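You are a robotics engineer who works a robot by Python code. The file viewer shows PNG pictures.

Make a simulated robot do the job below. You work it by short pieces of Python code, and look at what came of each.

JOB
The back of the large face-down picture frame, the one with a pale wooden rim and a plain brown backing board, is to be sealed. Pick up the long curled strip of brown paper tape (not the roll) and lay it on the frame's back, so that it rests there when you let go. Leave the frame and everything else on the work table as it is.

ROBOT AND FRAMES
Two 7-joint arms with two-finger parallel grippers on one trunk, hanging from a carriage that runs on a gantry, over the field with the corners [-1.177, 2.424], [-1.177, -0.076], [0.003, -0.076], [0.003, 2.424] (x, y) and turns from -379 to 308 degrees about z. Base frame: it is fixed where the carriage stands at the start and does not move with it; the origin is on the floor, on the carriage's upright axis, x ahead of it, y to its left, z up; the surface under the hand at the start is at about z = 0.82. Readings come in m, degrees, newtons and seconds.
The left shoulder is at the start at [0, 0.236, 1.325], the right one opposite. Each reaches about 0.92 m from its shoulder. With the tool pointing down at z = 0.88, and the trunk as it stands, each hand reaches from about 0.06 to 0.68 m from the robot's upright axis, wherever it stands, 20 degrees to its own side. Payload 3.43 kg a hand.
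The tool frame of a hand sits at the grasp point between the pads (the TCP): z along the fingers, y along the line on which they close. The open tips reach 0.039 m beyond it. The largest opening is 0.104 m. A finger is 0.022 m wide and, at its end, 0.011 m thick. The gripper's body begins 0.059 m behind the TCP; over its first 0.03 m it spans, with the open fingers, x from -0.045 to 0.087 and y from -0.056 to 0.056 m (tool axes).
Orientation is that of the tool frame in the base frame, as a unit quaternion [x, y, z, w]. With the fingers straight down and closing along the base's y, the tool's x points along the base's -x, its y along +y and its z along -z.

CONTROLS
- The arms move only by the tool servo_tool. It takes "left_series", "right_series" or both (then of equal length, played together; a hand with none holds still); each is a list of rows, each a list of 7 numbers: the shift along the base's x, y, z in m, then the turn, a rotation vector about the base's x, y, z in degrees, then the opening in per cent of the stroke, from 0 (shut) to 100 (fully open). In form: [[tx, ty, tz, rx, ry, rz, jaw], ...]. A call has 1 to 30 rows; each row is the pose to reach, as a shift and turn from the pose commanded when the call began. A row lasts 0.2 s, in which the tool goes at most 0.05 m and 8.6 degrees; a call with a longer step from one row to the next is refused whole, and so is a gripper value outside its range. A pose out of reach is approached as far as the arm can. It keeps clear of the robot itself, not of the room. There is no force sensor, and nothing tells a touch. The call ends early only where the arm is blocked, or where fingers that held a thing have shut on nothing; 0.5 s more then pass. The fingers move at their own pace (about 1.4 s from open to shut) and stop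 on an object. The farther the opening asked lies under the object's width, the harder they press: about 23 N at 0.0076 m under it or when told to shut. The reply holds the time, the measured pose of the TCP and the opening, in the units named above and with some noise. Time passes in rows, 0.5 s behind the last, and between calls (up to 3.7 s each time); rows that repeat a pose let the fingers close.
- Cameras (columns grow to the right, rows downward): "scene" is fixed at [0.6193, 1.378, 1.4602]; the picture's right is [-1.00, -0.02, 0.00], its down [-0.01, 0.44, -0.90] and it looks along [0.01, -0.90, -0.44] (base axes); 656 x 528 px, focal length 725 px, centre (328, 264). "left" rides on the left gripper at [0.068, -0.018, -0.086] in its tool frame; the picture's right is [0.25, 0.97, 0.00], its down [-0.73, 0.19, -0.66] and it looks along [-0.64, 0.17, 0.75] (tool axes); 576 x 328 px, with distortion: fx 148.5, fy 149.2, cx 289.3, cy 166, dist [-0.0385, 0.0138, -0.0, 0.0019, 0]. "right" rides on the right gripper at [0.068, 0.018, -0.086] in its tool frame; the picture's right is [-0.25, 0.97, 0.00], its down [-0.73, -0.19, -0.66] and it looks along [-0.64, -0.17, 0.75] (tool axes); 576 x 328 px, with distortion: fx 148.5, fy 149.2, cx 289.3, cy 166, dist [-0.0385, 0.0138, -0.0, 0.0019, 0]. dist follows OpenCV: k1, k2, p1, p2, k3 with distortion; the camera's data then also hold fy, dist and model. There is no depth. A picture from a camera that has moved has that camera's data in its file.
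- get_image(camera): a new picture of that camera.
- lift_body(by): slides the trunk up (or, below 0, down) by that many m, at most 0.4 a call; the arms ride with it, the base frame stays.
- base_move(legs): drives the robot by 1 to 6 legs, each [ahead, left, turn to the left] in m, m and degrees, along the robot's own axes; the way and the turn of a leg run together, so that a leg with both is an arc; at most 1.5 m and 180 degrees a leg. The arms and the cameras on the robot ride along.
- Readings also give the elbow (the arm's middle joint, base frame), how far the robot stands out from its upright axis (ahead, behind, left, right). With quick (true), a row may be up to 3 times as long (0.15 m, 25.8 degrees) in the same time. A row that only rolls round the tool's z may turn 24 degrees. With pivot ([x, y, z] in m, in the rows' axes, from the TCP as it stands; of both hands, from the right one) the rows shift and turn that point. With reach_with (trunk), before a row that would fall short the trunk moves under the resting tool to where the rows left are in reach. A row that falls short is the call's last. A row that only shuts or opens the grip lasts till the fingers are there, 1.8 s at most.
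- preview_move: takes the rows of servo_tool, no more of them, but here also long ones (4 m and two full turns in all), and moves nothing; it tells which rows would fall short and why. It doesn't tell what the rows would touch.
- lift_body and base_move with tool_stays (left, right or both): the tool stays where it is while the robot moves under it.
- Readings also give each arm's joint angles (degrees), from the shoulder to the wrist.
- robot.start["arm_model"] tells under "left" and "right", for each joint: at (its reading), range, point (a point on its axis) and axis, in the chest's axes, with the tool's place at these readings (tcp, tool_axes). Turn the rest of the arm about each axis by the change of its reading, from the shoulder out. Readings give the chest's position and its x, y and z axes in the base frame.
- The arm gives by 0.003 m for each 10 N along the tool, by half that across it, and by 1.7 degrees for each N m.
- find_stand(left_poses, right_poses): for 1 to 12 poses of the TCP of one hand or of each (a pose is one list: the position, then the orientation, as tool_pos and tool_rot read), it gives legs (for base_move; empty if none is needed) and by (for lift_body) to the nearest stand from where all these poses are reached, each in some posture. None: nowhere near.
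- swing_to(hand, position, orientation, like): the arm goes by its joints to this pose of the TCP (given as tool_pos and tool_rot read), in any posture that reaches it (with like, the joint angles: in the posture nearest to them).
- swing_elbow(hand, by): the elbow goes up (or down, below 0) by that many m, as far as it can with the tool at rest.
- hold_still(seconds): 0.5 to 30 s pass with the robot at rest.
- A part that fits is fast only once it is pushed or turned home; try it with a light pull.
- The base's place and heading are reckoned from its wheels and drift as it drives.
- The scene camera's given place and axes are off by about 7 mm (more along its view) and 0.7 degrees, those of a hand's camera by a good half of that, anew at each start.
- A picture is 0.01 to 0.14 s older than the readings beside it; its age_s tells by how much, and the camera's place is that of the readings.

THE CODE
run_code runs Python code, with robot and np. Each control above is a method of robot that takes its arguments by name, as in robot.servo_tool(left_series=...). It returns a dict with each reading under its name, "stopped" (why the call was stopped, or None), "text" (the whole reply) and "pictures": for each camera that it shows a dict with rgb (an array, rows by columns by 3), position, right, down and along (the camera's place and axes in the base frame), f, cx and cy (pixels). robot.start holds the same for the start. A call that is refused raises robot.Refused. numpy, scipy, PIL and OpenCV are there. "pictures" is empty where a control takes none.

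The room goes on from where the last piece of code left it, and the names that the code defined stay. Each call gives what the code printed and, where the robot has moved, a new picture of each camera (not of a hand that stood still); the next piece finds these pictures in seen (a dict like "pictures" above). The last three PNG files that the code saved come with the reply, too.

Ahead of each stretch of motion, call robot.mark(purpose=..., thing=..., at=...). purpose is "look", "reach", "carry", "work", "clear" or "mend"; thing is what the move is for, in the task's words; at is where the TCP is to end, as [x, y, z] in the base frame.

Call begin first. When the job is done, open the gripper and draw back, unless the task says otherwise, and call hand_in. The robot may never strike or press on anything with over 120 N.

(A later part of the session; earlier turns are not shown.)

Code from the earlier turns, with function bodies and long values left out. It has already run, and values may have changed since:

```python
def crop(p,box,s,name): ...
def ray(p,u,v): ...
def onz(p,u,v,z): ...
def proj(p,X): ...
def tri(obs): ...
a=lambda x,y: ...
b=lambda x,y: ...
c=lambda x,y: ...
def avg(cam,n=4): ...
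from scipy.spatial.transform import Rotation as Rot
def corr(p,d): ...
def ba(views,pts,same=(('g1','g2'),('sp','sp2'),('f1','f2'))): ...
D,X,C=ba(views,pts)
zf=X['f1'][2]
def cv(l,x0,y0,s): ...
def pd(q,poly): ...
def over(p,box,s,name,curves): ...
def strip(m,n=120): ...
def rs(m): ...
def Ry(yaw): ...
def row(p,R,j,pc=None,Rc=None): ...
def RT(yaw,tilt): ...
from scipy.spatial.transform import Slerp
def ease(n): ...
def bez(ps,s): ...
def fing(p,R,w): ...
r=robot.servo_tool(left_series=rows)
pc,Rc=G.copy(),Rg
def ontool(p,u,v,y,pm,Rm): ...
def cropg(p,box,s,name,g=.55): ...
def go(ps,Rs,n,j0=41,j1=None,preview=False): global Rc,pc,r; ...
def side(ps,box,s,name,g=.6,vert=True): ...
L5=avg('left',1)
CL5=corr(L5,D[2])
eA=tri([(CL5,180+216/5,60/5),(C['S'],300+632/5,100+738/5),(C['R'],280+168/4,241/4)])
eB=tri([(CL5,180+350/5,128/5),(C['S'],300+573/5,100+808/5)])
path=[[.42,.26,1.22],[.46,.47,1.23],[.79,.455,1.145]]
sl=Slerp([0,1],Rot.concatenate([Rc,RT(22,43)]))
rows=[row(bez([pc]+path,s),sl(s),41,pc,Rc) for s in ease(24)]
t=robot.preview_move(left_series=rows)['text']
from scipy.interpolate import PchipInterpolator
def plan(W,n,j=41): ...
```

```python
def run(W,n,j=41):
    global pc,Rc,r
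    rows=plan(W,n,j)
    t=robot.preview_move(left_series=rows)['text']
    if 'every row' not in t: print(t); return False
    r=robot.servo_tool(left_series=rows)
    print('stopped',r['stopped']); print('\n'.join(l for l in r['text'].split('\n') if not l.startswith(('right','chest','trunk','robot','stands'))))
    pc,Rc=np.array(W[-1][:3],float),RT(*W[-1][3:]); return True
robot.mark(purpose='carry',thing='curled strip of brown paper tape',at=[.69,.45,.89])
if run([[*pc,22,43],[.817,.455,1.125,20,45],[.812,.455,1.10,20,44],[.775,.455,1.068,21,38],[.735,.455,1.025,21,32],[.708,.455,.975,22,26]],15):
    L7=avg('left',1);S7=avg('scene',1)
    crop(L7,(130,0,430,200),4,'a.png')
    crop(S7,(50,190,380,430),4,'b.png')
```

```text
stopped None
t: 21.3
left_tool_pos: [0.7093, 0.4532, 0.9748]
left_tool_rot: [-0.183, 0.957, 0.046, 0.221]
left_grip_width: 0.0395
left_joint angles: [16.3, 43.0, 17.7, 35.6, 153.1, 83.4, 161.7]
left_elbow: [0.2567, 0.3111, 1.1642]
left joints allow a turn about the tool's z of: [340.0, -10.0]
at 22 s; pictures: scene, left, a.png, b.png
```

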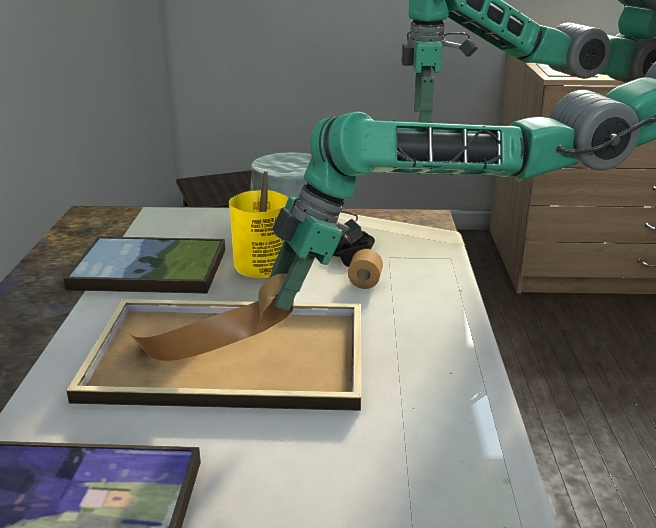

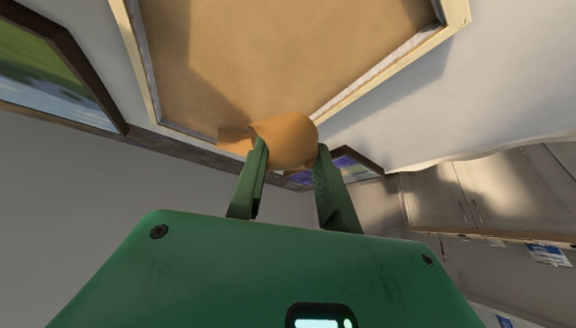

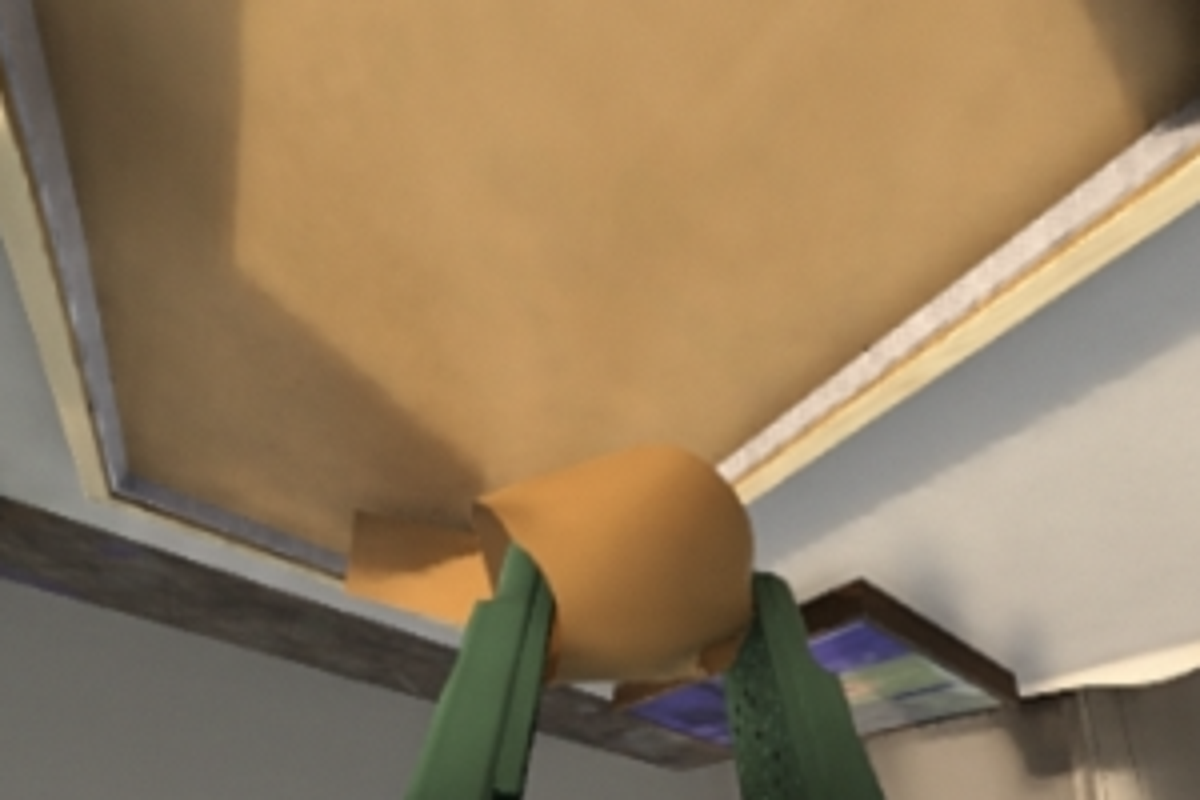

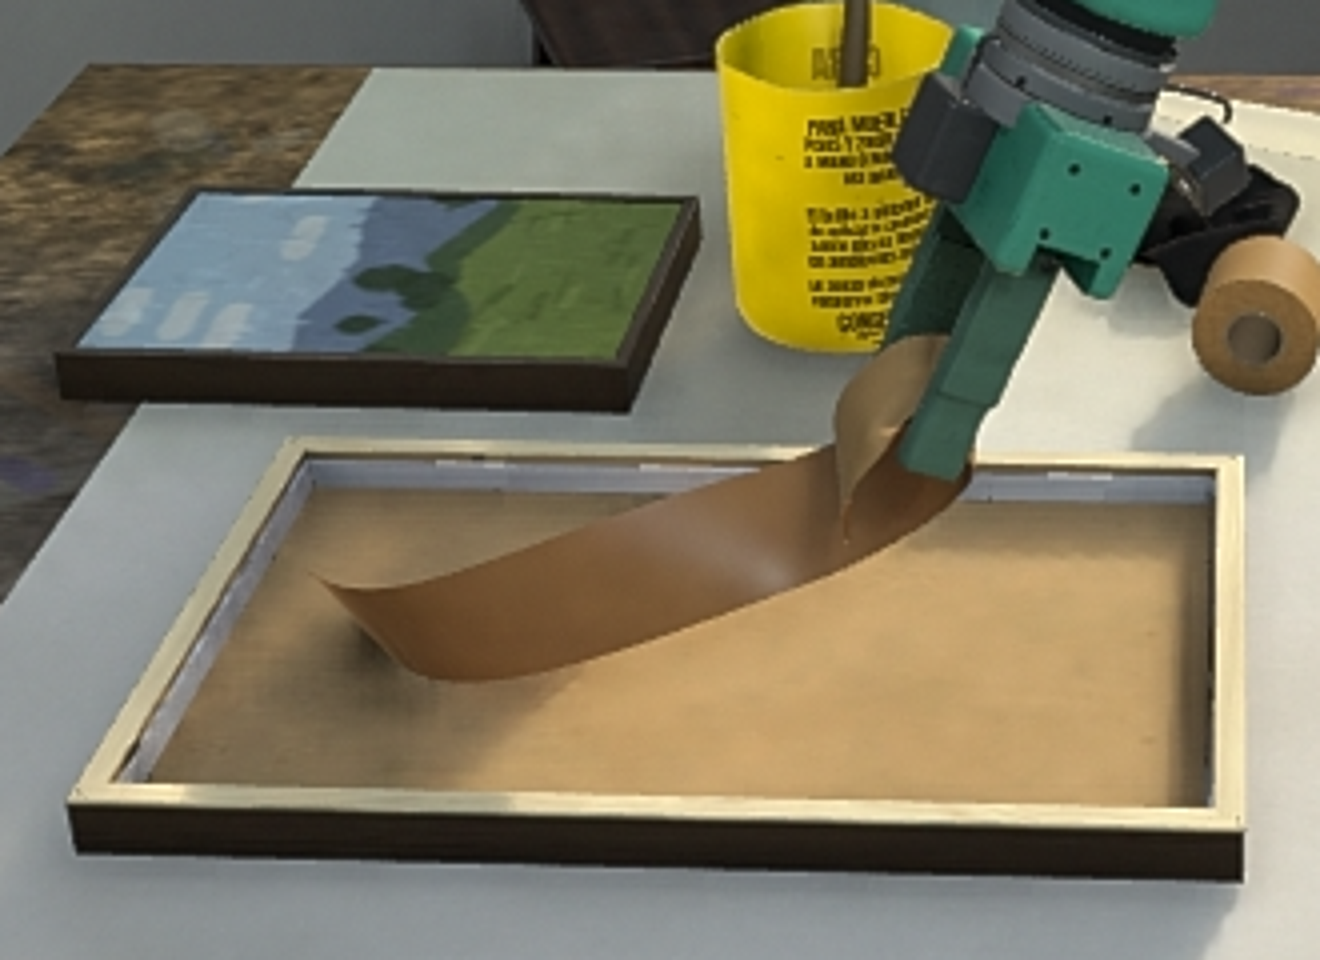

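```python
L7=avg('left',1);S7=avg('scene',1);R7=avg('right',1)
CL7=corr(L7,D[2])
print(tri([(CL7,130+346/4,593/4),(C['S'],50+310/4,190+571/4)]))
print(onz(CL7,130+356/4,510/4,.825))
for uv in [(390,655),(430,678),(480,682)]: print(onz(C['S'],50+uv[0]/4,190+uv[1]/4,.825))
print('board corner',tri([(CL7,130+128/4,474/4),(C['S'],50+316/4,280+127/4)]))
crop(L7,(190,90,340,190),7,'a.png')
crop(S7,(100,260,310,380),6,'b.png')
crop(R7,(400,0,576,200),5,'c.png')
```

```text
(array([0.9665, 0.4145, 0.864 ]), [np.float64(0.005140623597704431), np.float64(0.005140623597704692)])
[0.9511 0.4025 0.825 ]
[0.9353 0.4222 0.825 ]
[0.9155 0.4378 0.825 ]
[0.8954 0.4399 0.825 ]
board corner (array([1.0022, 0.2907, 0.8267]), [np.float64(0.002133579982236058), np.float64(0.002133579982236212)])
at 22 s; pictures: a.png, b.png, c.png
```

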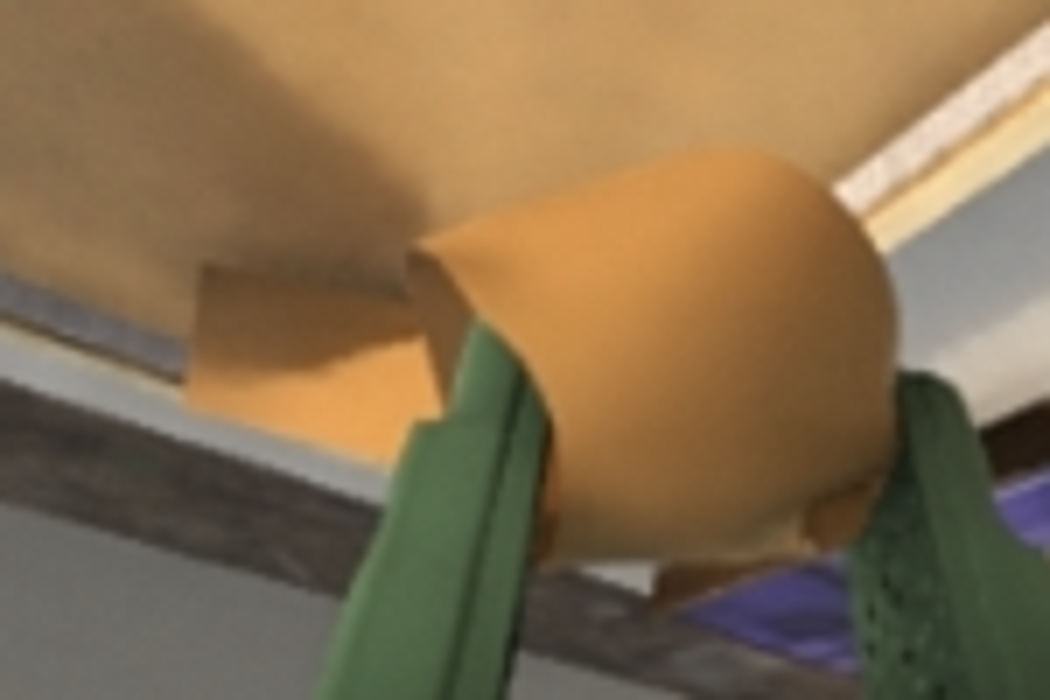

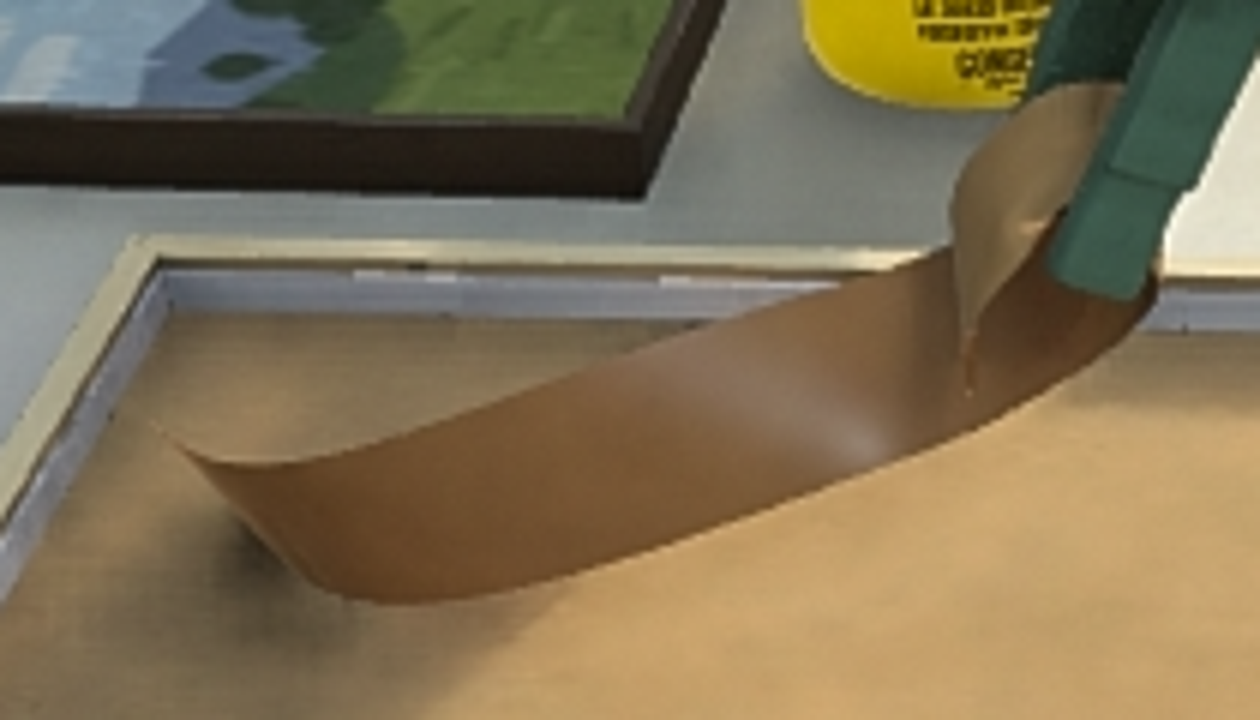

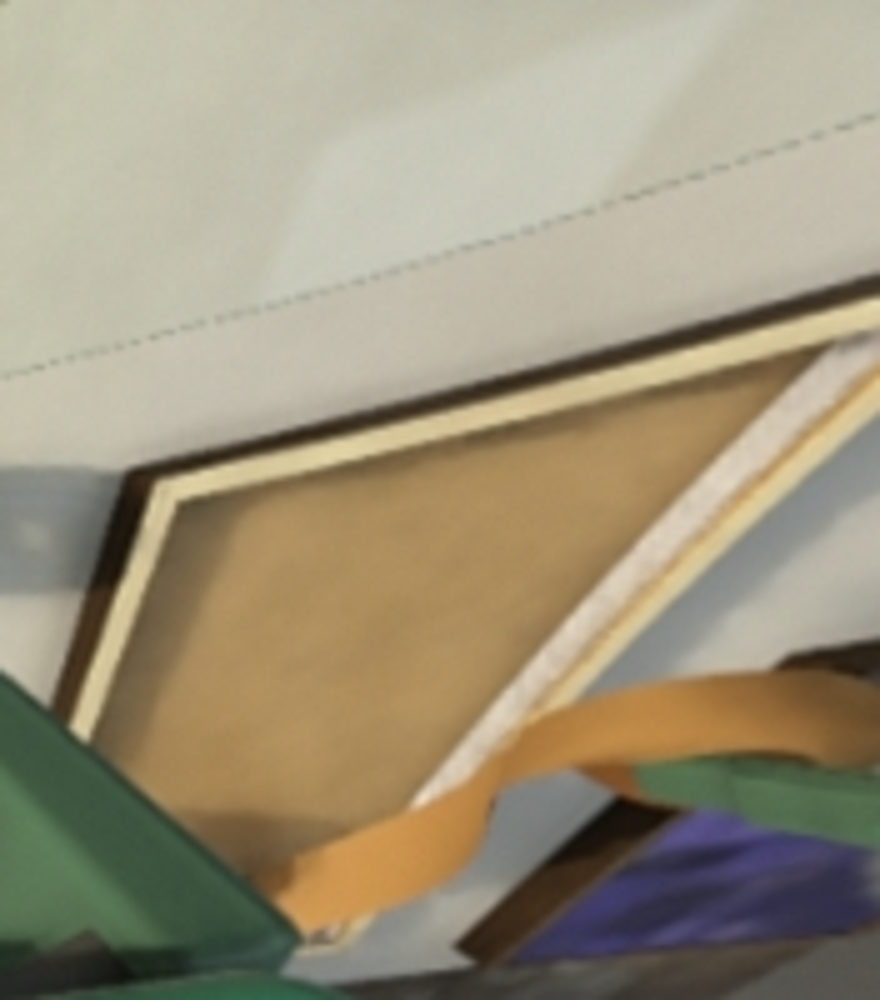

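```python
robot.mark(purpose='carry',thing='curled strip of brown paper tape',at=[.682,.413,.892])
if run([[*pc,22,26],[.69,.425,.935,21,22],[.682,.413,.892,21,20]],9):
    L8=avg('left',1);S8=avg('scene',1);R8=avg('right',1)
    crop(L8,(130,0,430,200),4,'a.png')
    crop(S8,(50,260,380,430),4,'b.png')
    crop(R8,(400,50,576,200),5,'c.png')
```

```text
stopped None
t: 23.8
left_tool_pos: [0.6853, 0.4134, 0.894]
left_tool_rot: [-0.179, 0.968, 0.034, 0.173]
left_grip_width: 0.0395
left_joint angles: [13.7, 40.1, 14.2, 34.4, 153.9, 81.2, 164.6]
left_elbow: [0.2497, 0.2971, 1.1407]
left joints allow a turn about the tool's z of: [340.0, 0.0]
at 25 s; pictures: scene, left, a.png, b.png, c.png
```

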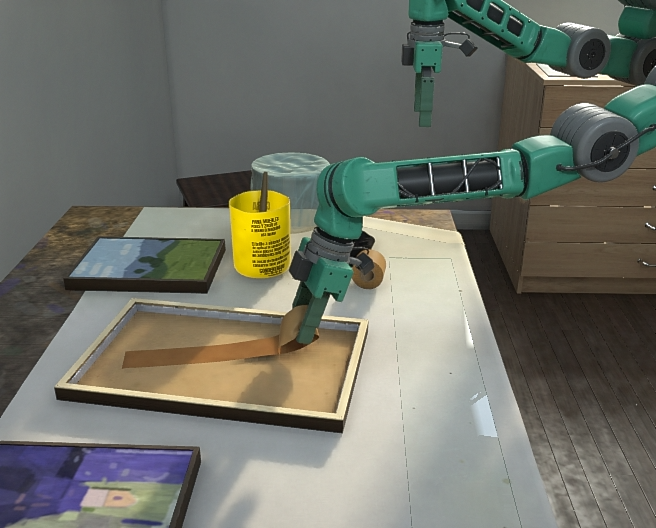

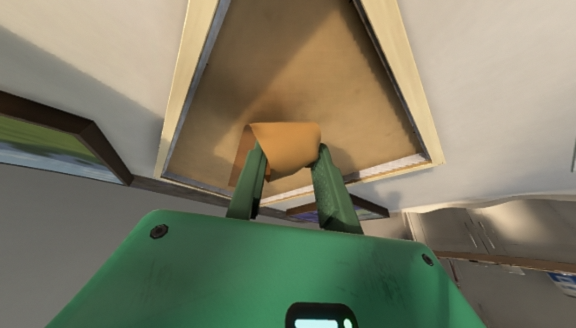

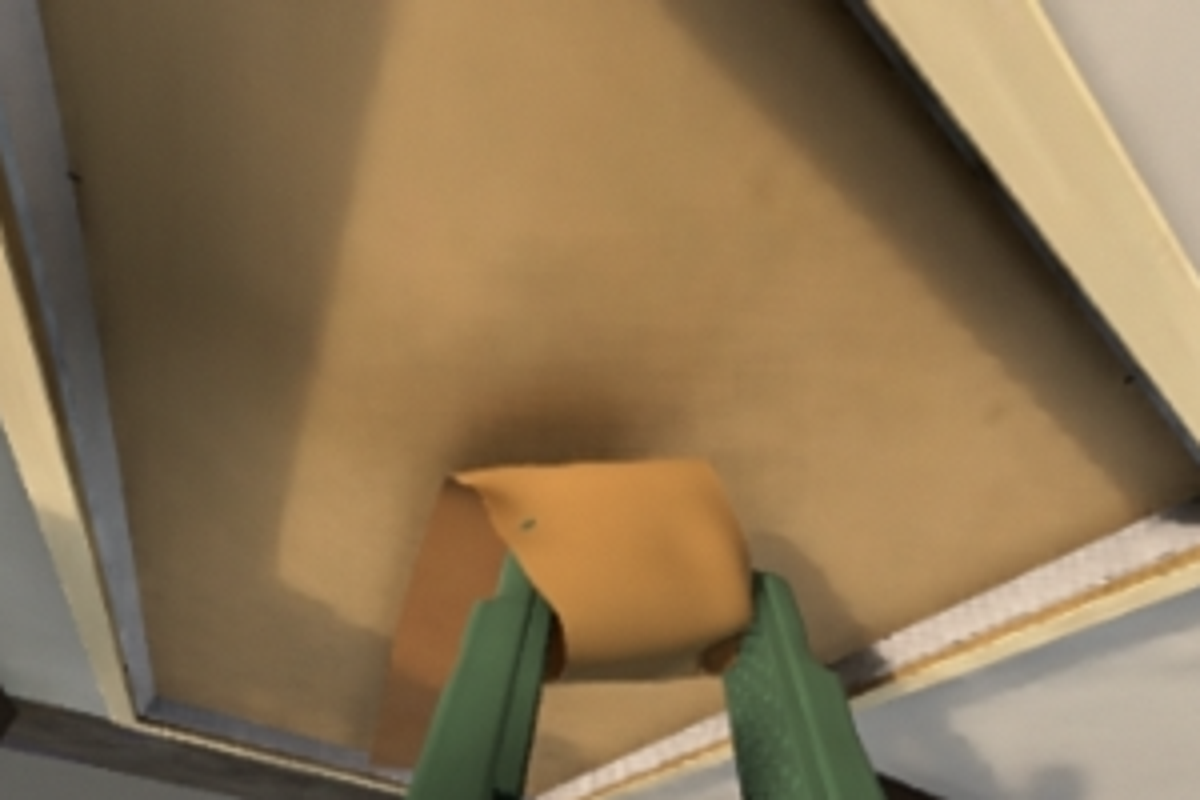

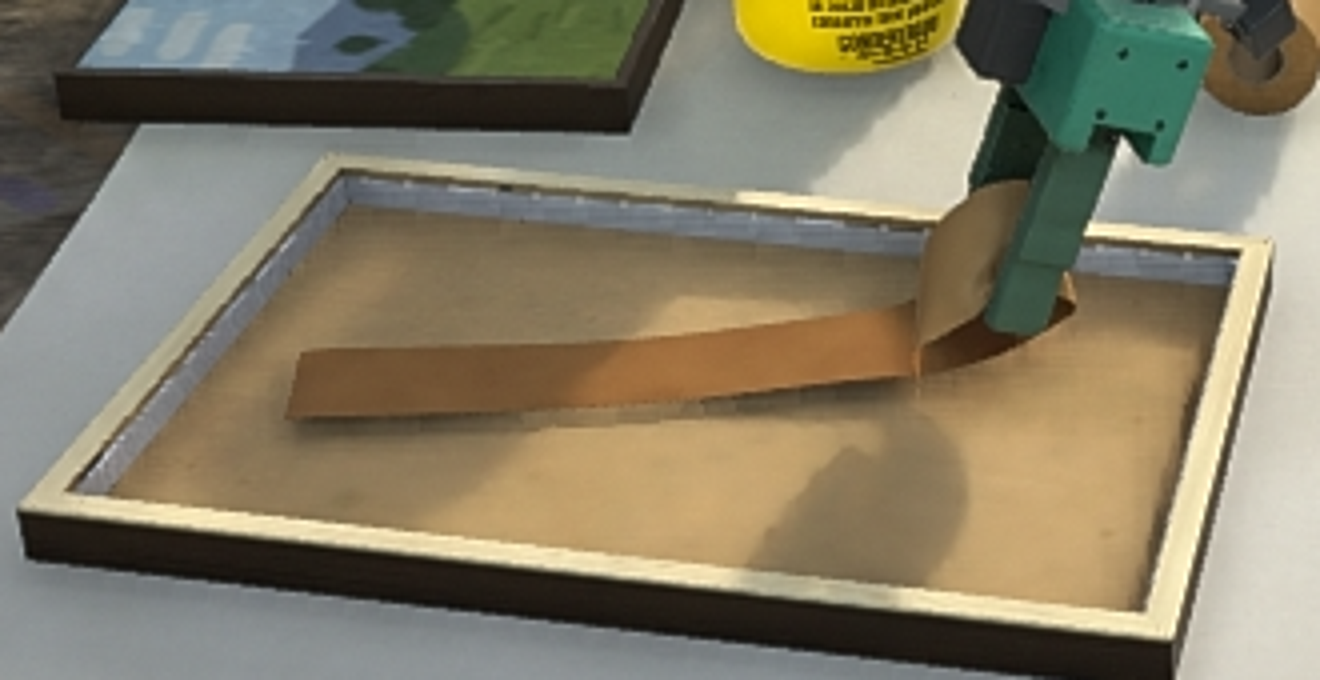

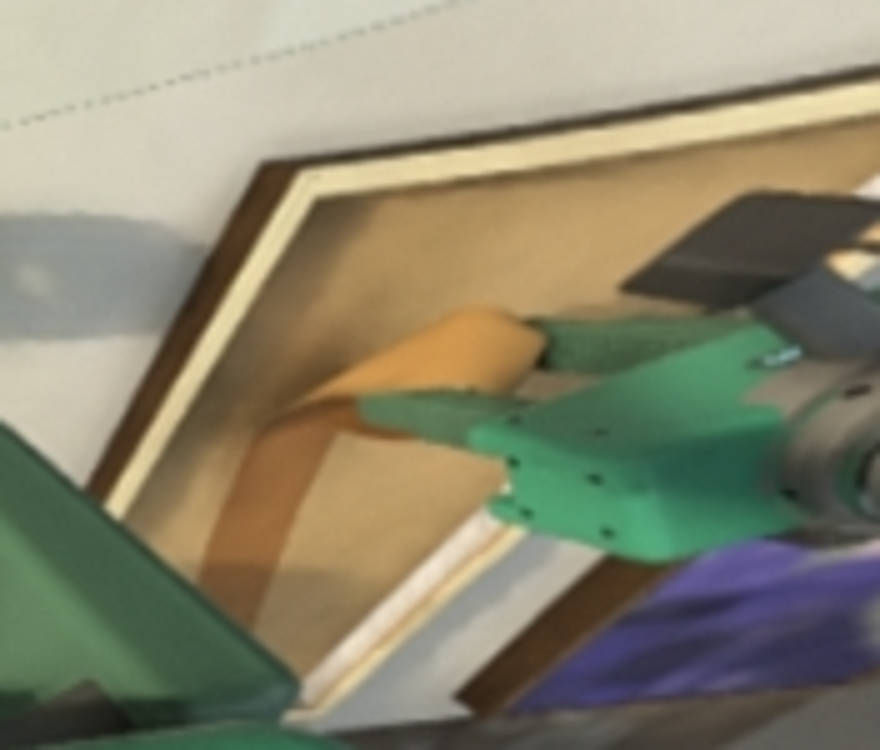

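```python
S9=avg('scene',1);L9=avg('left',1);R9=avg('right',1)
F0=np.array([[.5974,.2808],[.5988,.5466],[1.0178,.5443],[1.0161,.2765]])
def fpose(uvs):
    F=np.array([onz(C['S'],u,v,zf)[:2] for u,v in uvs]); a=F0-F0.mean(0);b=F-F.mean(0)
    print(F,'\ncorner moves',np.linalg.norm(F-F0,axis=1),'centre',F.mean(0)-F0.mean(0),'turn',np.degrees(np.arctan2((a[:,0]*b[:,1]-a[:,1]*b[:,0]).sum(),(a*b).sum())),'sides',np.linalg.norm(F-np.roll(F,1,0),axis=1)); return F
F=fpose(cv([(1272,240),(1174,640),(17,510),(328,154)],50,260,4))
CL8=corr(L8,D[2])
print('tail A',tri([(CL8,130+370/4,765/4),(C['S'],50+301/4,260+352/4)]))
print('board corner',tri([(CL8,130+158/4,697/4),(C['S'],50+352/4,260+205/4)]))
print('rim corner',tri([(C['R'],400+300/5,50+168/5),(C['S'],50+1272/4,260+240/4)]))
crop(S9,(40,260,380,445),4,'a.png')
cropg(S9,(255,285,345,375),12,'b.png',.75)
crop(L9,(0,0,576,240),2,'c.png')
```

```text
[[0.5858 0.3347]
 [0.6231 0.5983]
 [1.038  0.5384]
 [0.999  0.2741]] 
corner moves [0.0551 0.0571 0.0211 0.0172] centre [0.004  0.0243] turn -7.8417748160866925 sides [0.4176 0.2662 0.4193 0.2672]
tail A (array([0.9733, 0.4145, 0.8382]), [np.float64(0.007188362616672474), np.float64(0.007188362616672319)])
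board corner (array([0.9833, 0.2985, 0.8332]), [np.float64(0.0025701473220297215), np.float64(0.002570147322029666)])
rim corner (array([0.585 , 0.3344, 0.8412]), [np.float64(0.0008365830882648232), np.float64(0.0008365830882649538)])
at 25 s; pictures: a.png, b.png, c.png
```

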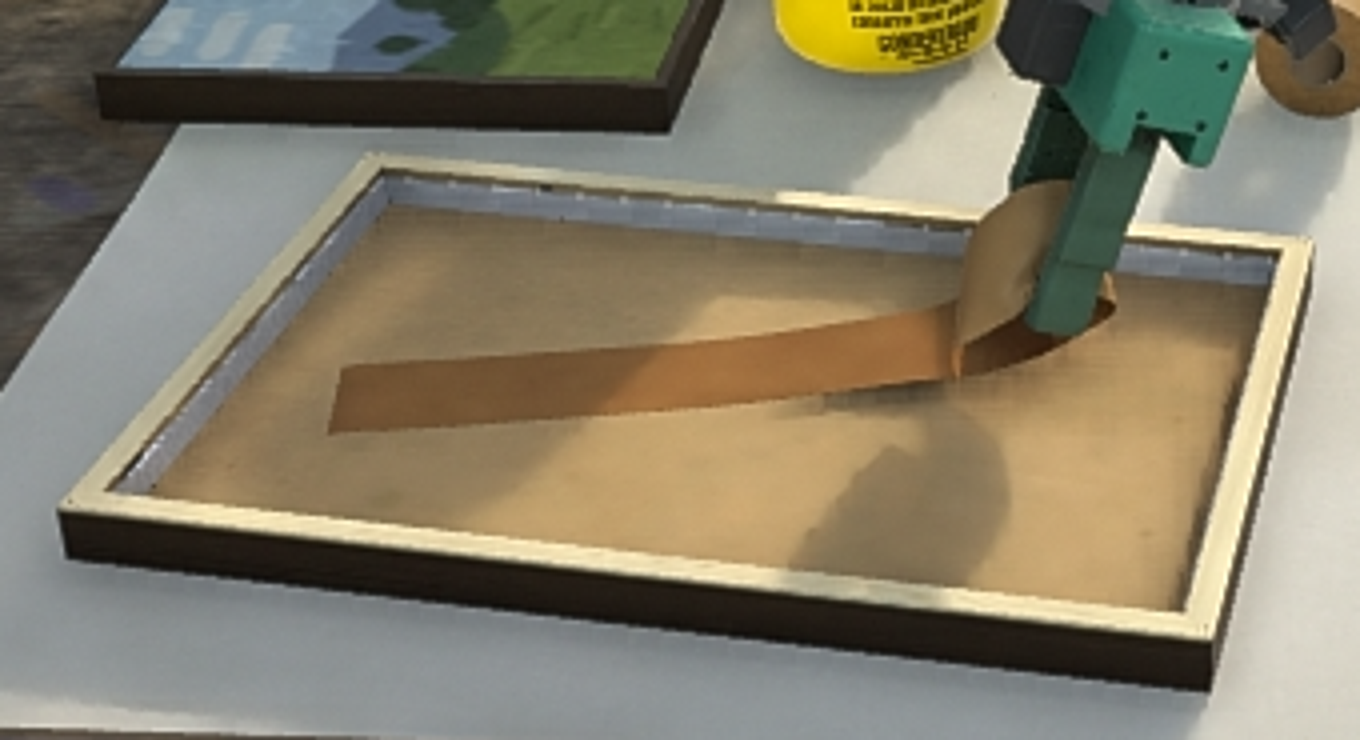

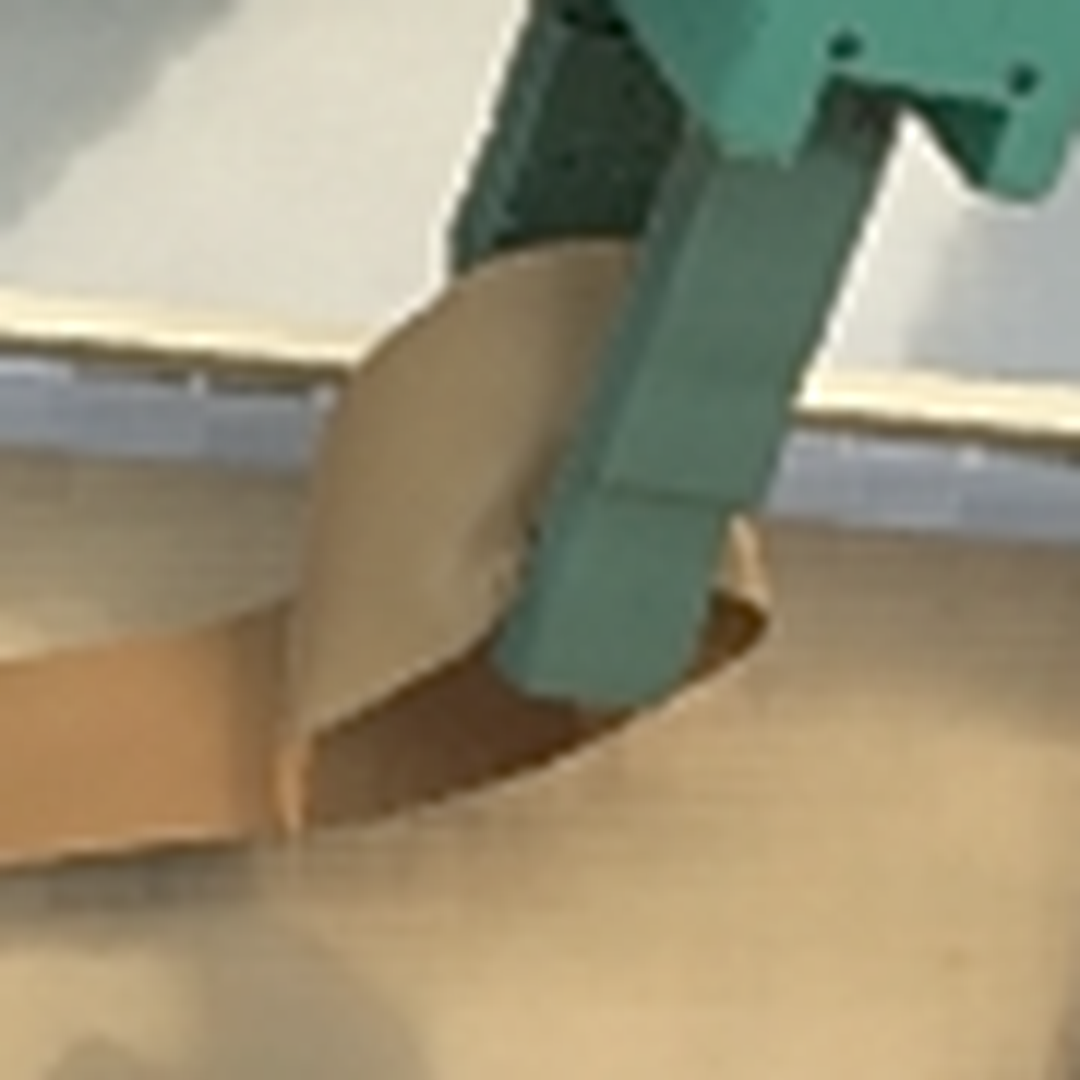

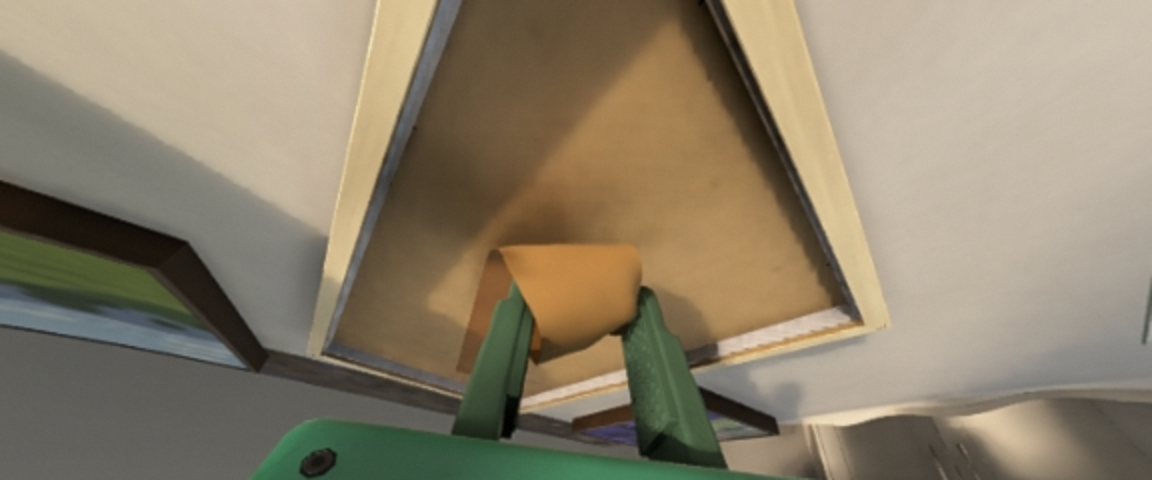

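```python
robot.mark(purpose='clear',thing='curled strip of brown paper tape',at=[.665,.405,.97])
rows=[row(pc+[0,0,.003],Rc,48,pc,Rc),row(pc+[0,0,.005],Rc,58,pc,Rc),row(pc+[0,0,.005],Rc,85,pc,Rc)]
r=robot.servo_tool(left_series=rows); pc=pc+[0,0,.005]; print(r['text'][:260])
S10=avg('scene',1);L10=avg('left',1);R10=avg('right',1)
crop(S10,(40,260,380,445),4,'a.png')
crop(L10,(130,0,430,200),4,'b.png')
crop(R10,(400,50,576,200),5,'c.png')
```

```text
t: 26.6
left_tool_pos: [0.6826, 0.4134, 0.8973]
left_tool_rot: [-0.18, 0.968, 0.034, 0.172]
left_grip_width: 0.0887
left_joint angles: [13.7, 38.5, 17.7, 32.6, 153.8, 81.5, 164.5]
left_elbow: [0.2482, 0.2957, 1.1402]
right_tool_pos: [0.4736, -0.0375, 1.1247]
r
at 27 s; pictures: scene, left, a.png, b.png, c.png
```

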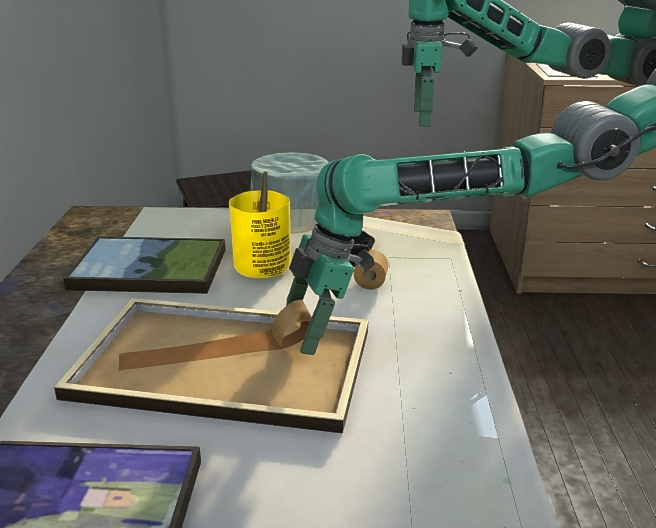

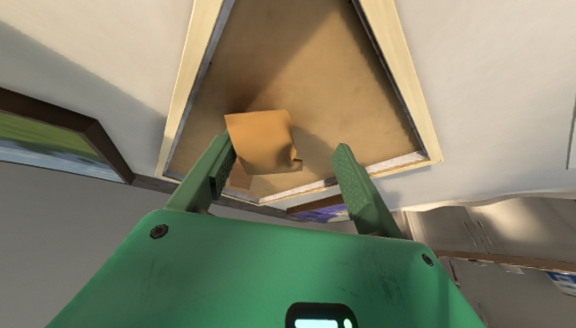

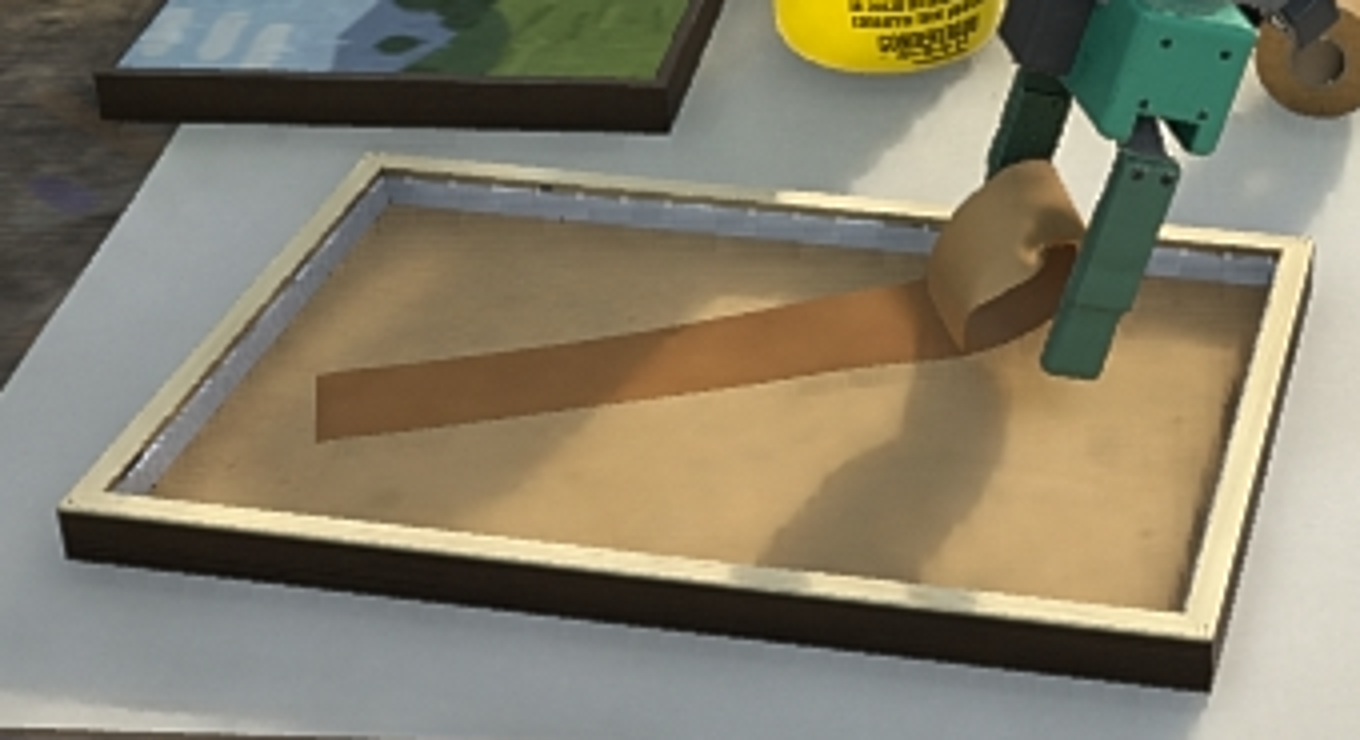

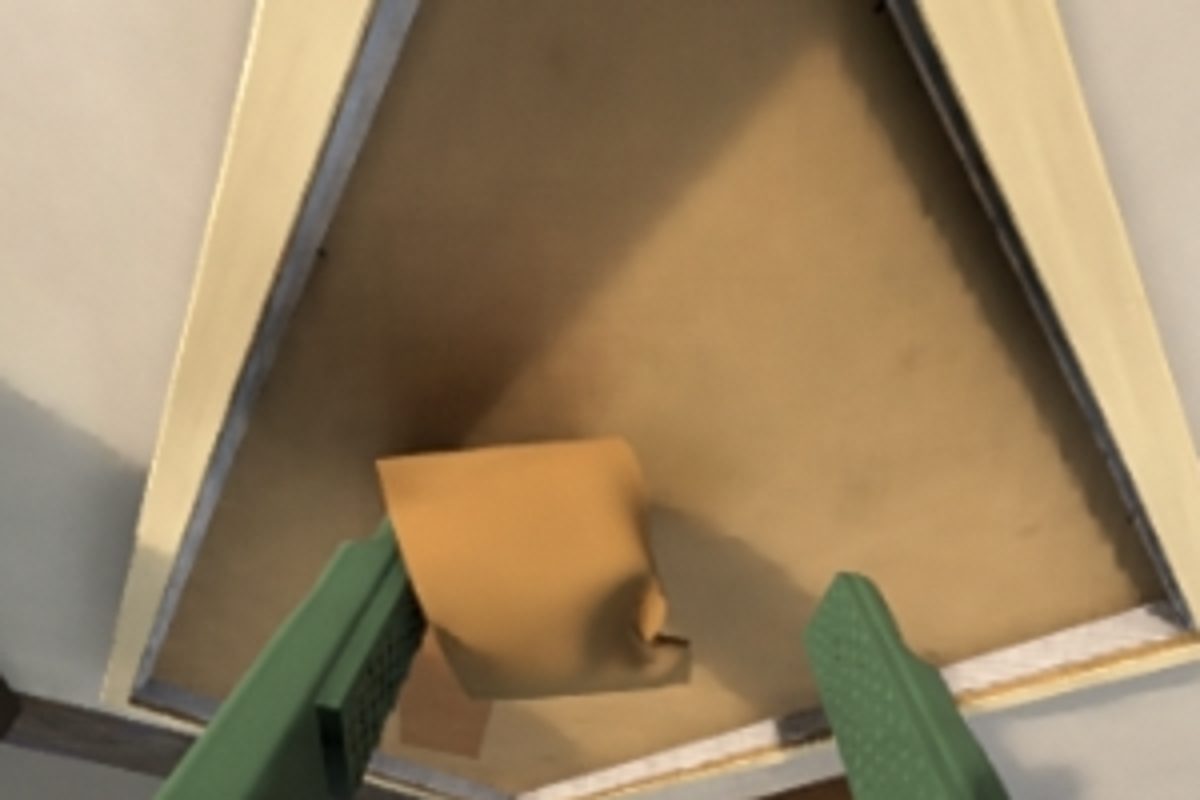

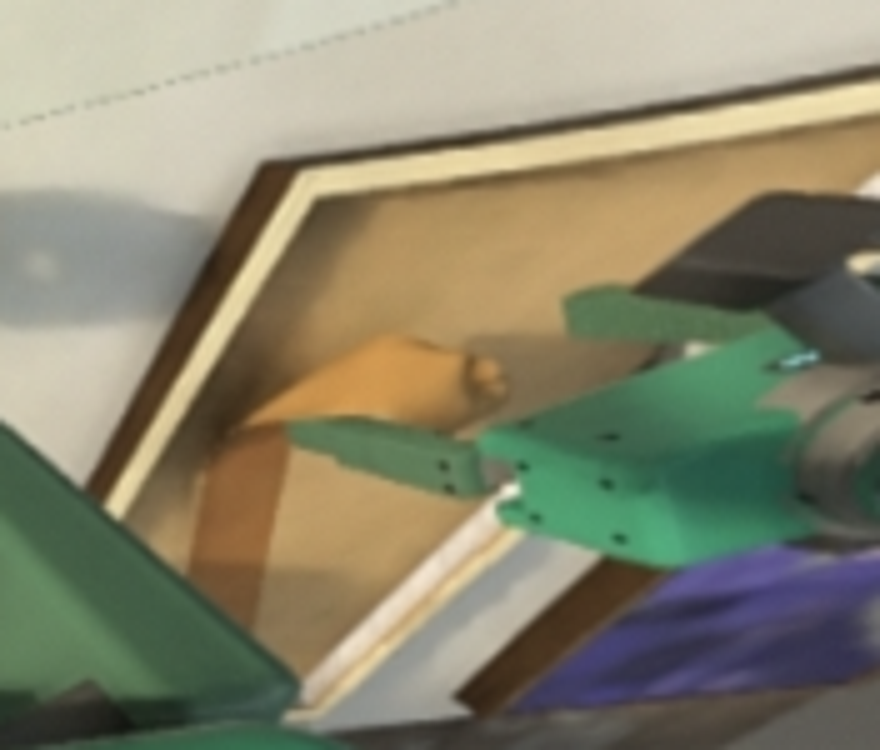

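```python
S11=avg('scene',3);L11=avg('left',3);R11=avg('right',3)
cropg(L11,(195,100,315,200),10,'a.png',.7)
cropg(S11,(260,280,340,360),13,'b.png',.75)
cropg(R11,(430,105,520,165),13,'c.png',.8)
print(L11['position'],L10['position'])
```

```text
[0.5999 0.3617 0.9544] [0.5999 0.3617 0.9544]
at 27 s; pictures: a.png, b.png, c.png
```

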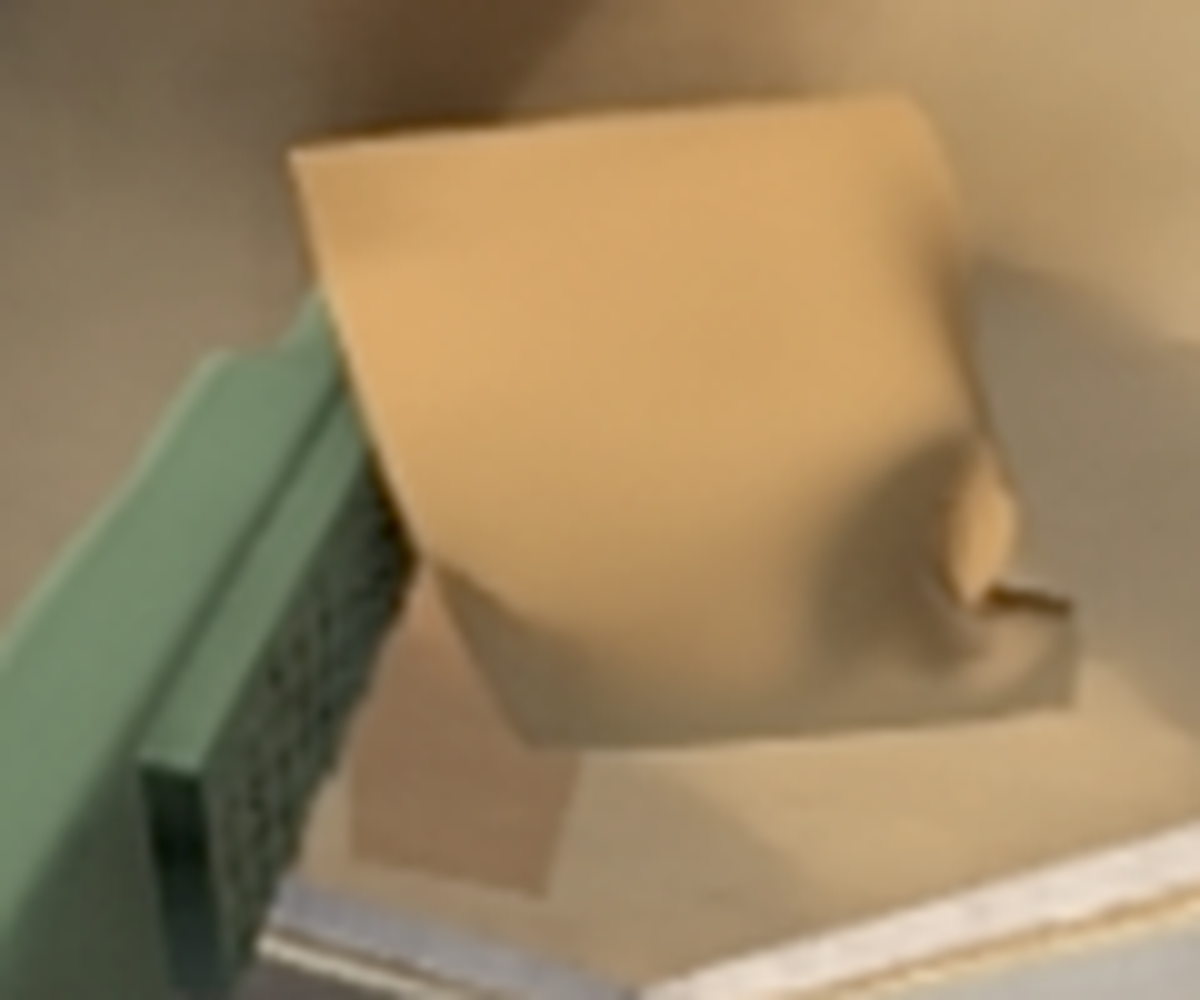

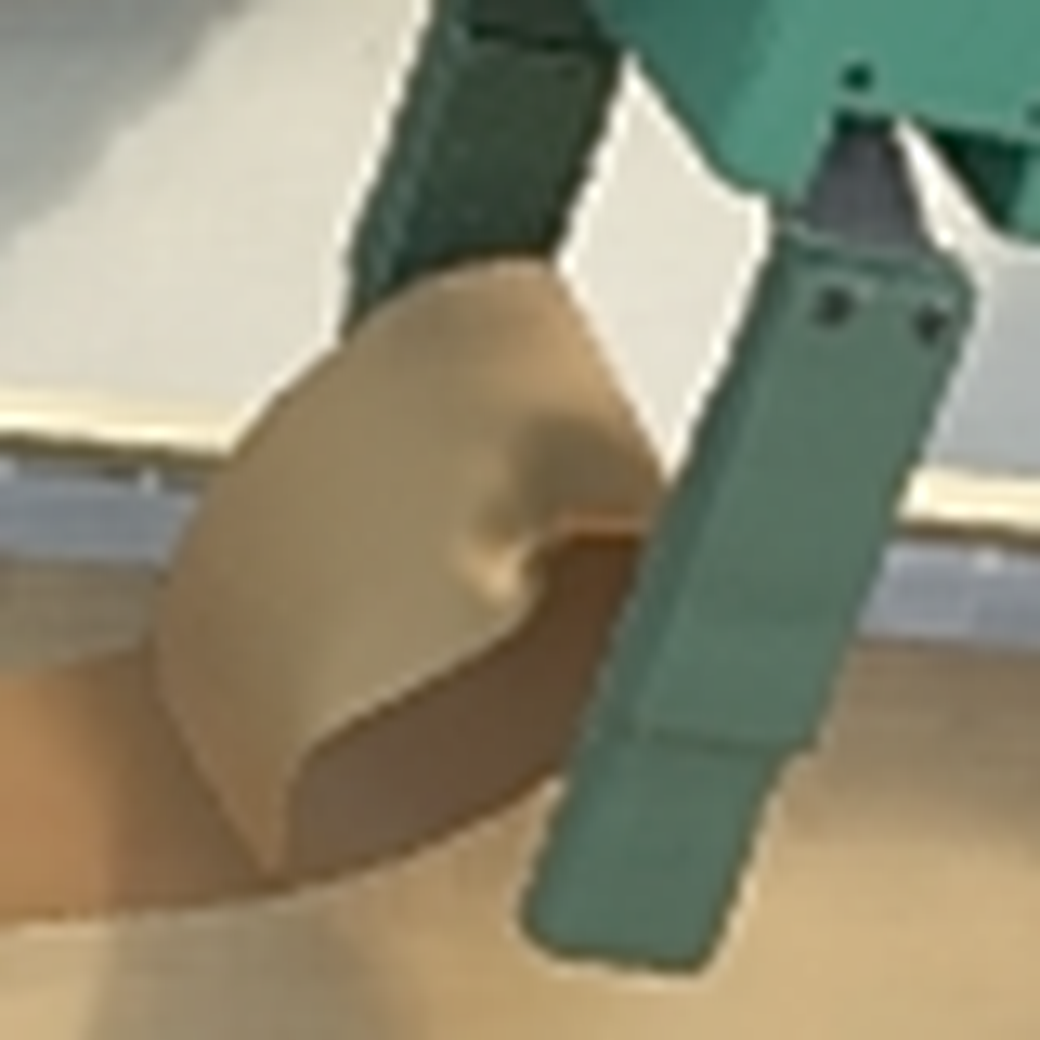

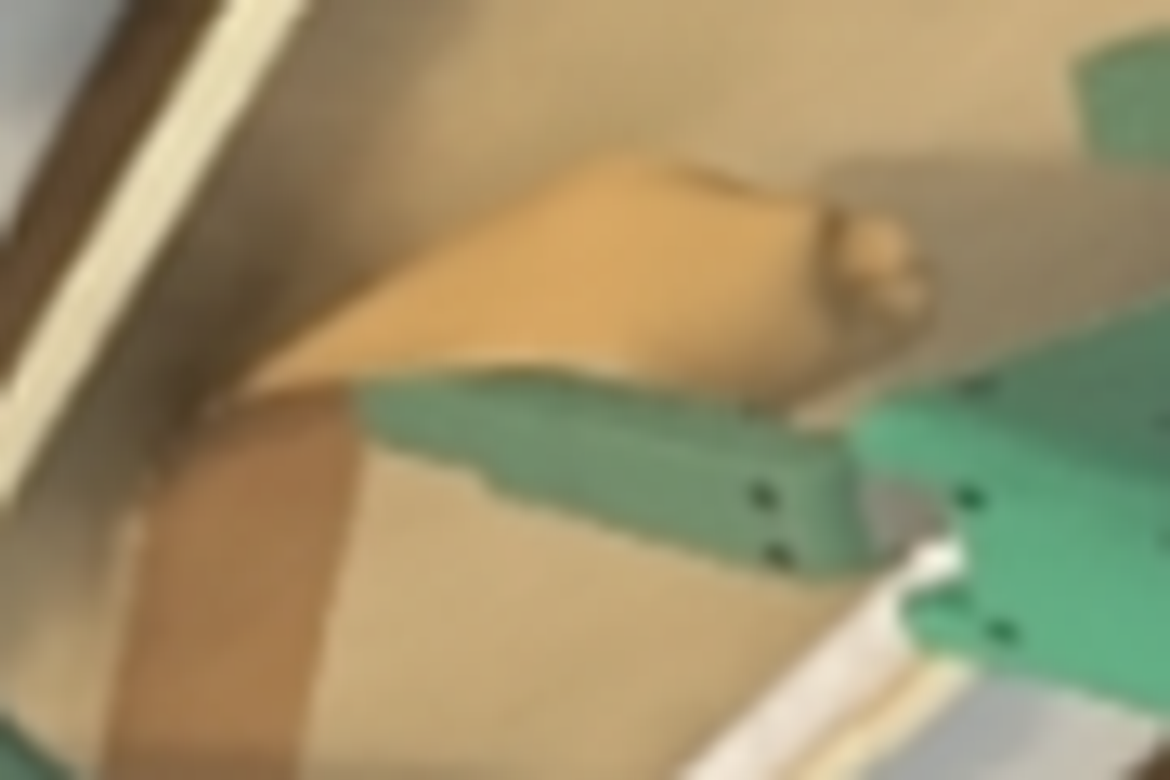

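```python
robot.mark(purpose='clear',thing='curled strip of brown paper tape',at=[.678,.398,.955])
go([[.684,.406,.925],[.678,.398,.955]],[RT(18,20)],7,92,100)
S12=avg('scene',1);L12=avg('left',1);R12=avg('right',1)
crop(S12,(40,220,420,445),3,'a.png')
crop(L12,(130,0,430,200),4,'b.png')
crop(R12,(400,50,576,200),5,'c.png')
```

```text
stopped None
t: 28.7
left_tool_pos: [0.6772, 0.398, 0.9555]
left_tool_rot: [-0.153, 0.973, 0.028, 0.17]
left_grip_width: 0.1033
left_joint angles: [12.8, 33.4, 26.0, 38.4, 150.1, 93.3, 157.3]
left_elbow: [0.2412, 0.2919, 1.1399]
left joints allow a turn about the tool's z of: [330.0, -10.0]
at 29 s; pictures: scene, left, a.png, b.png, c.png
```

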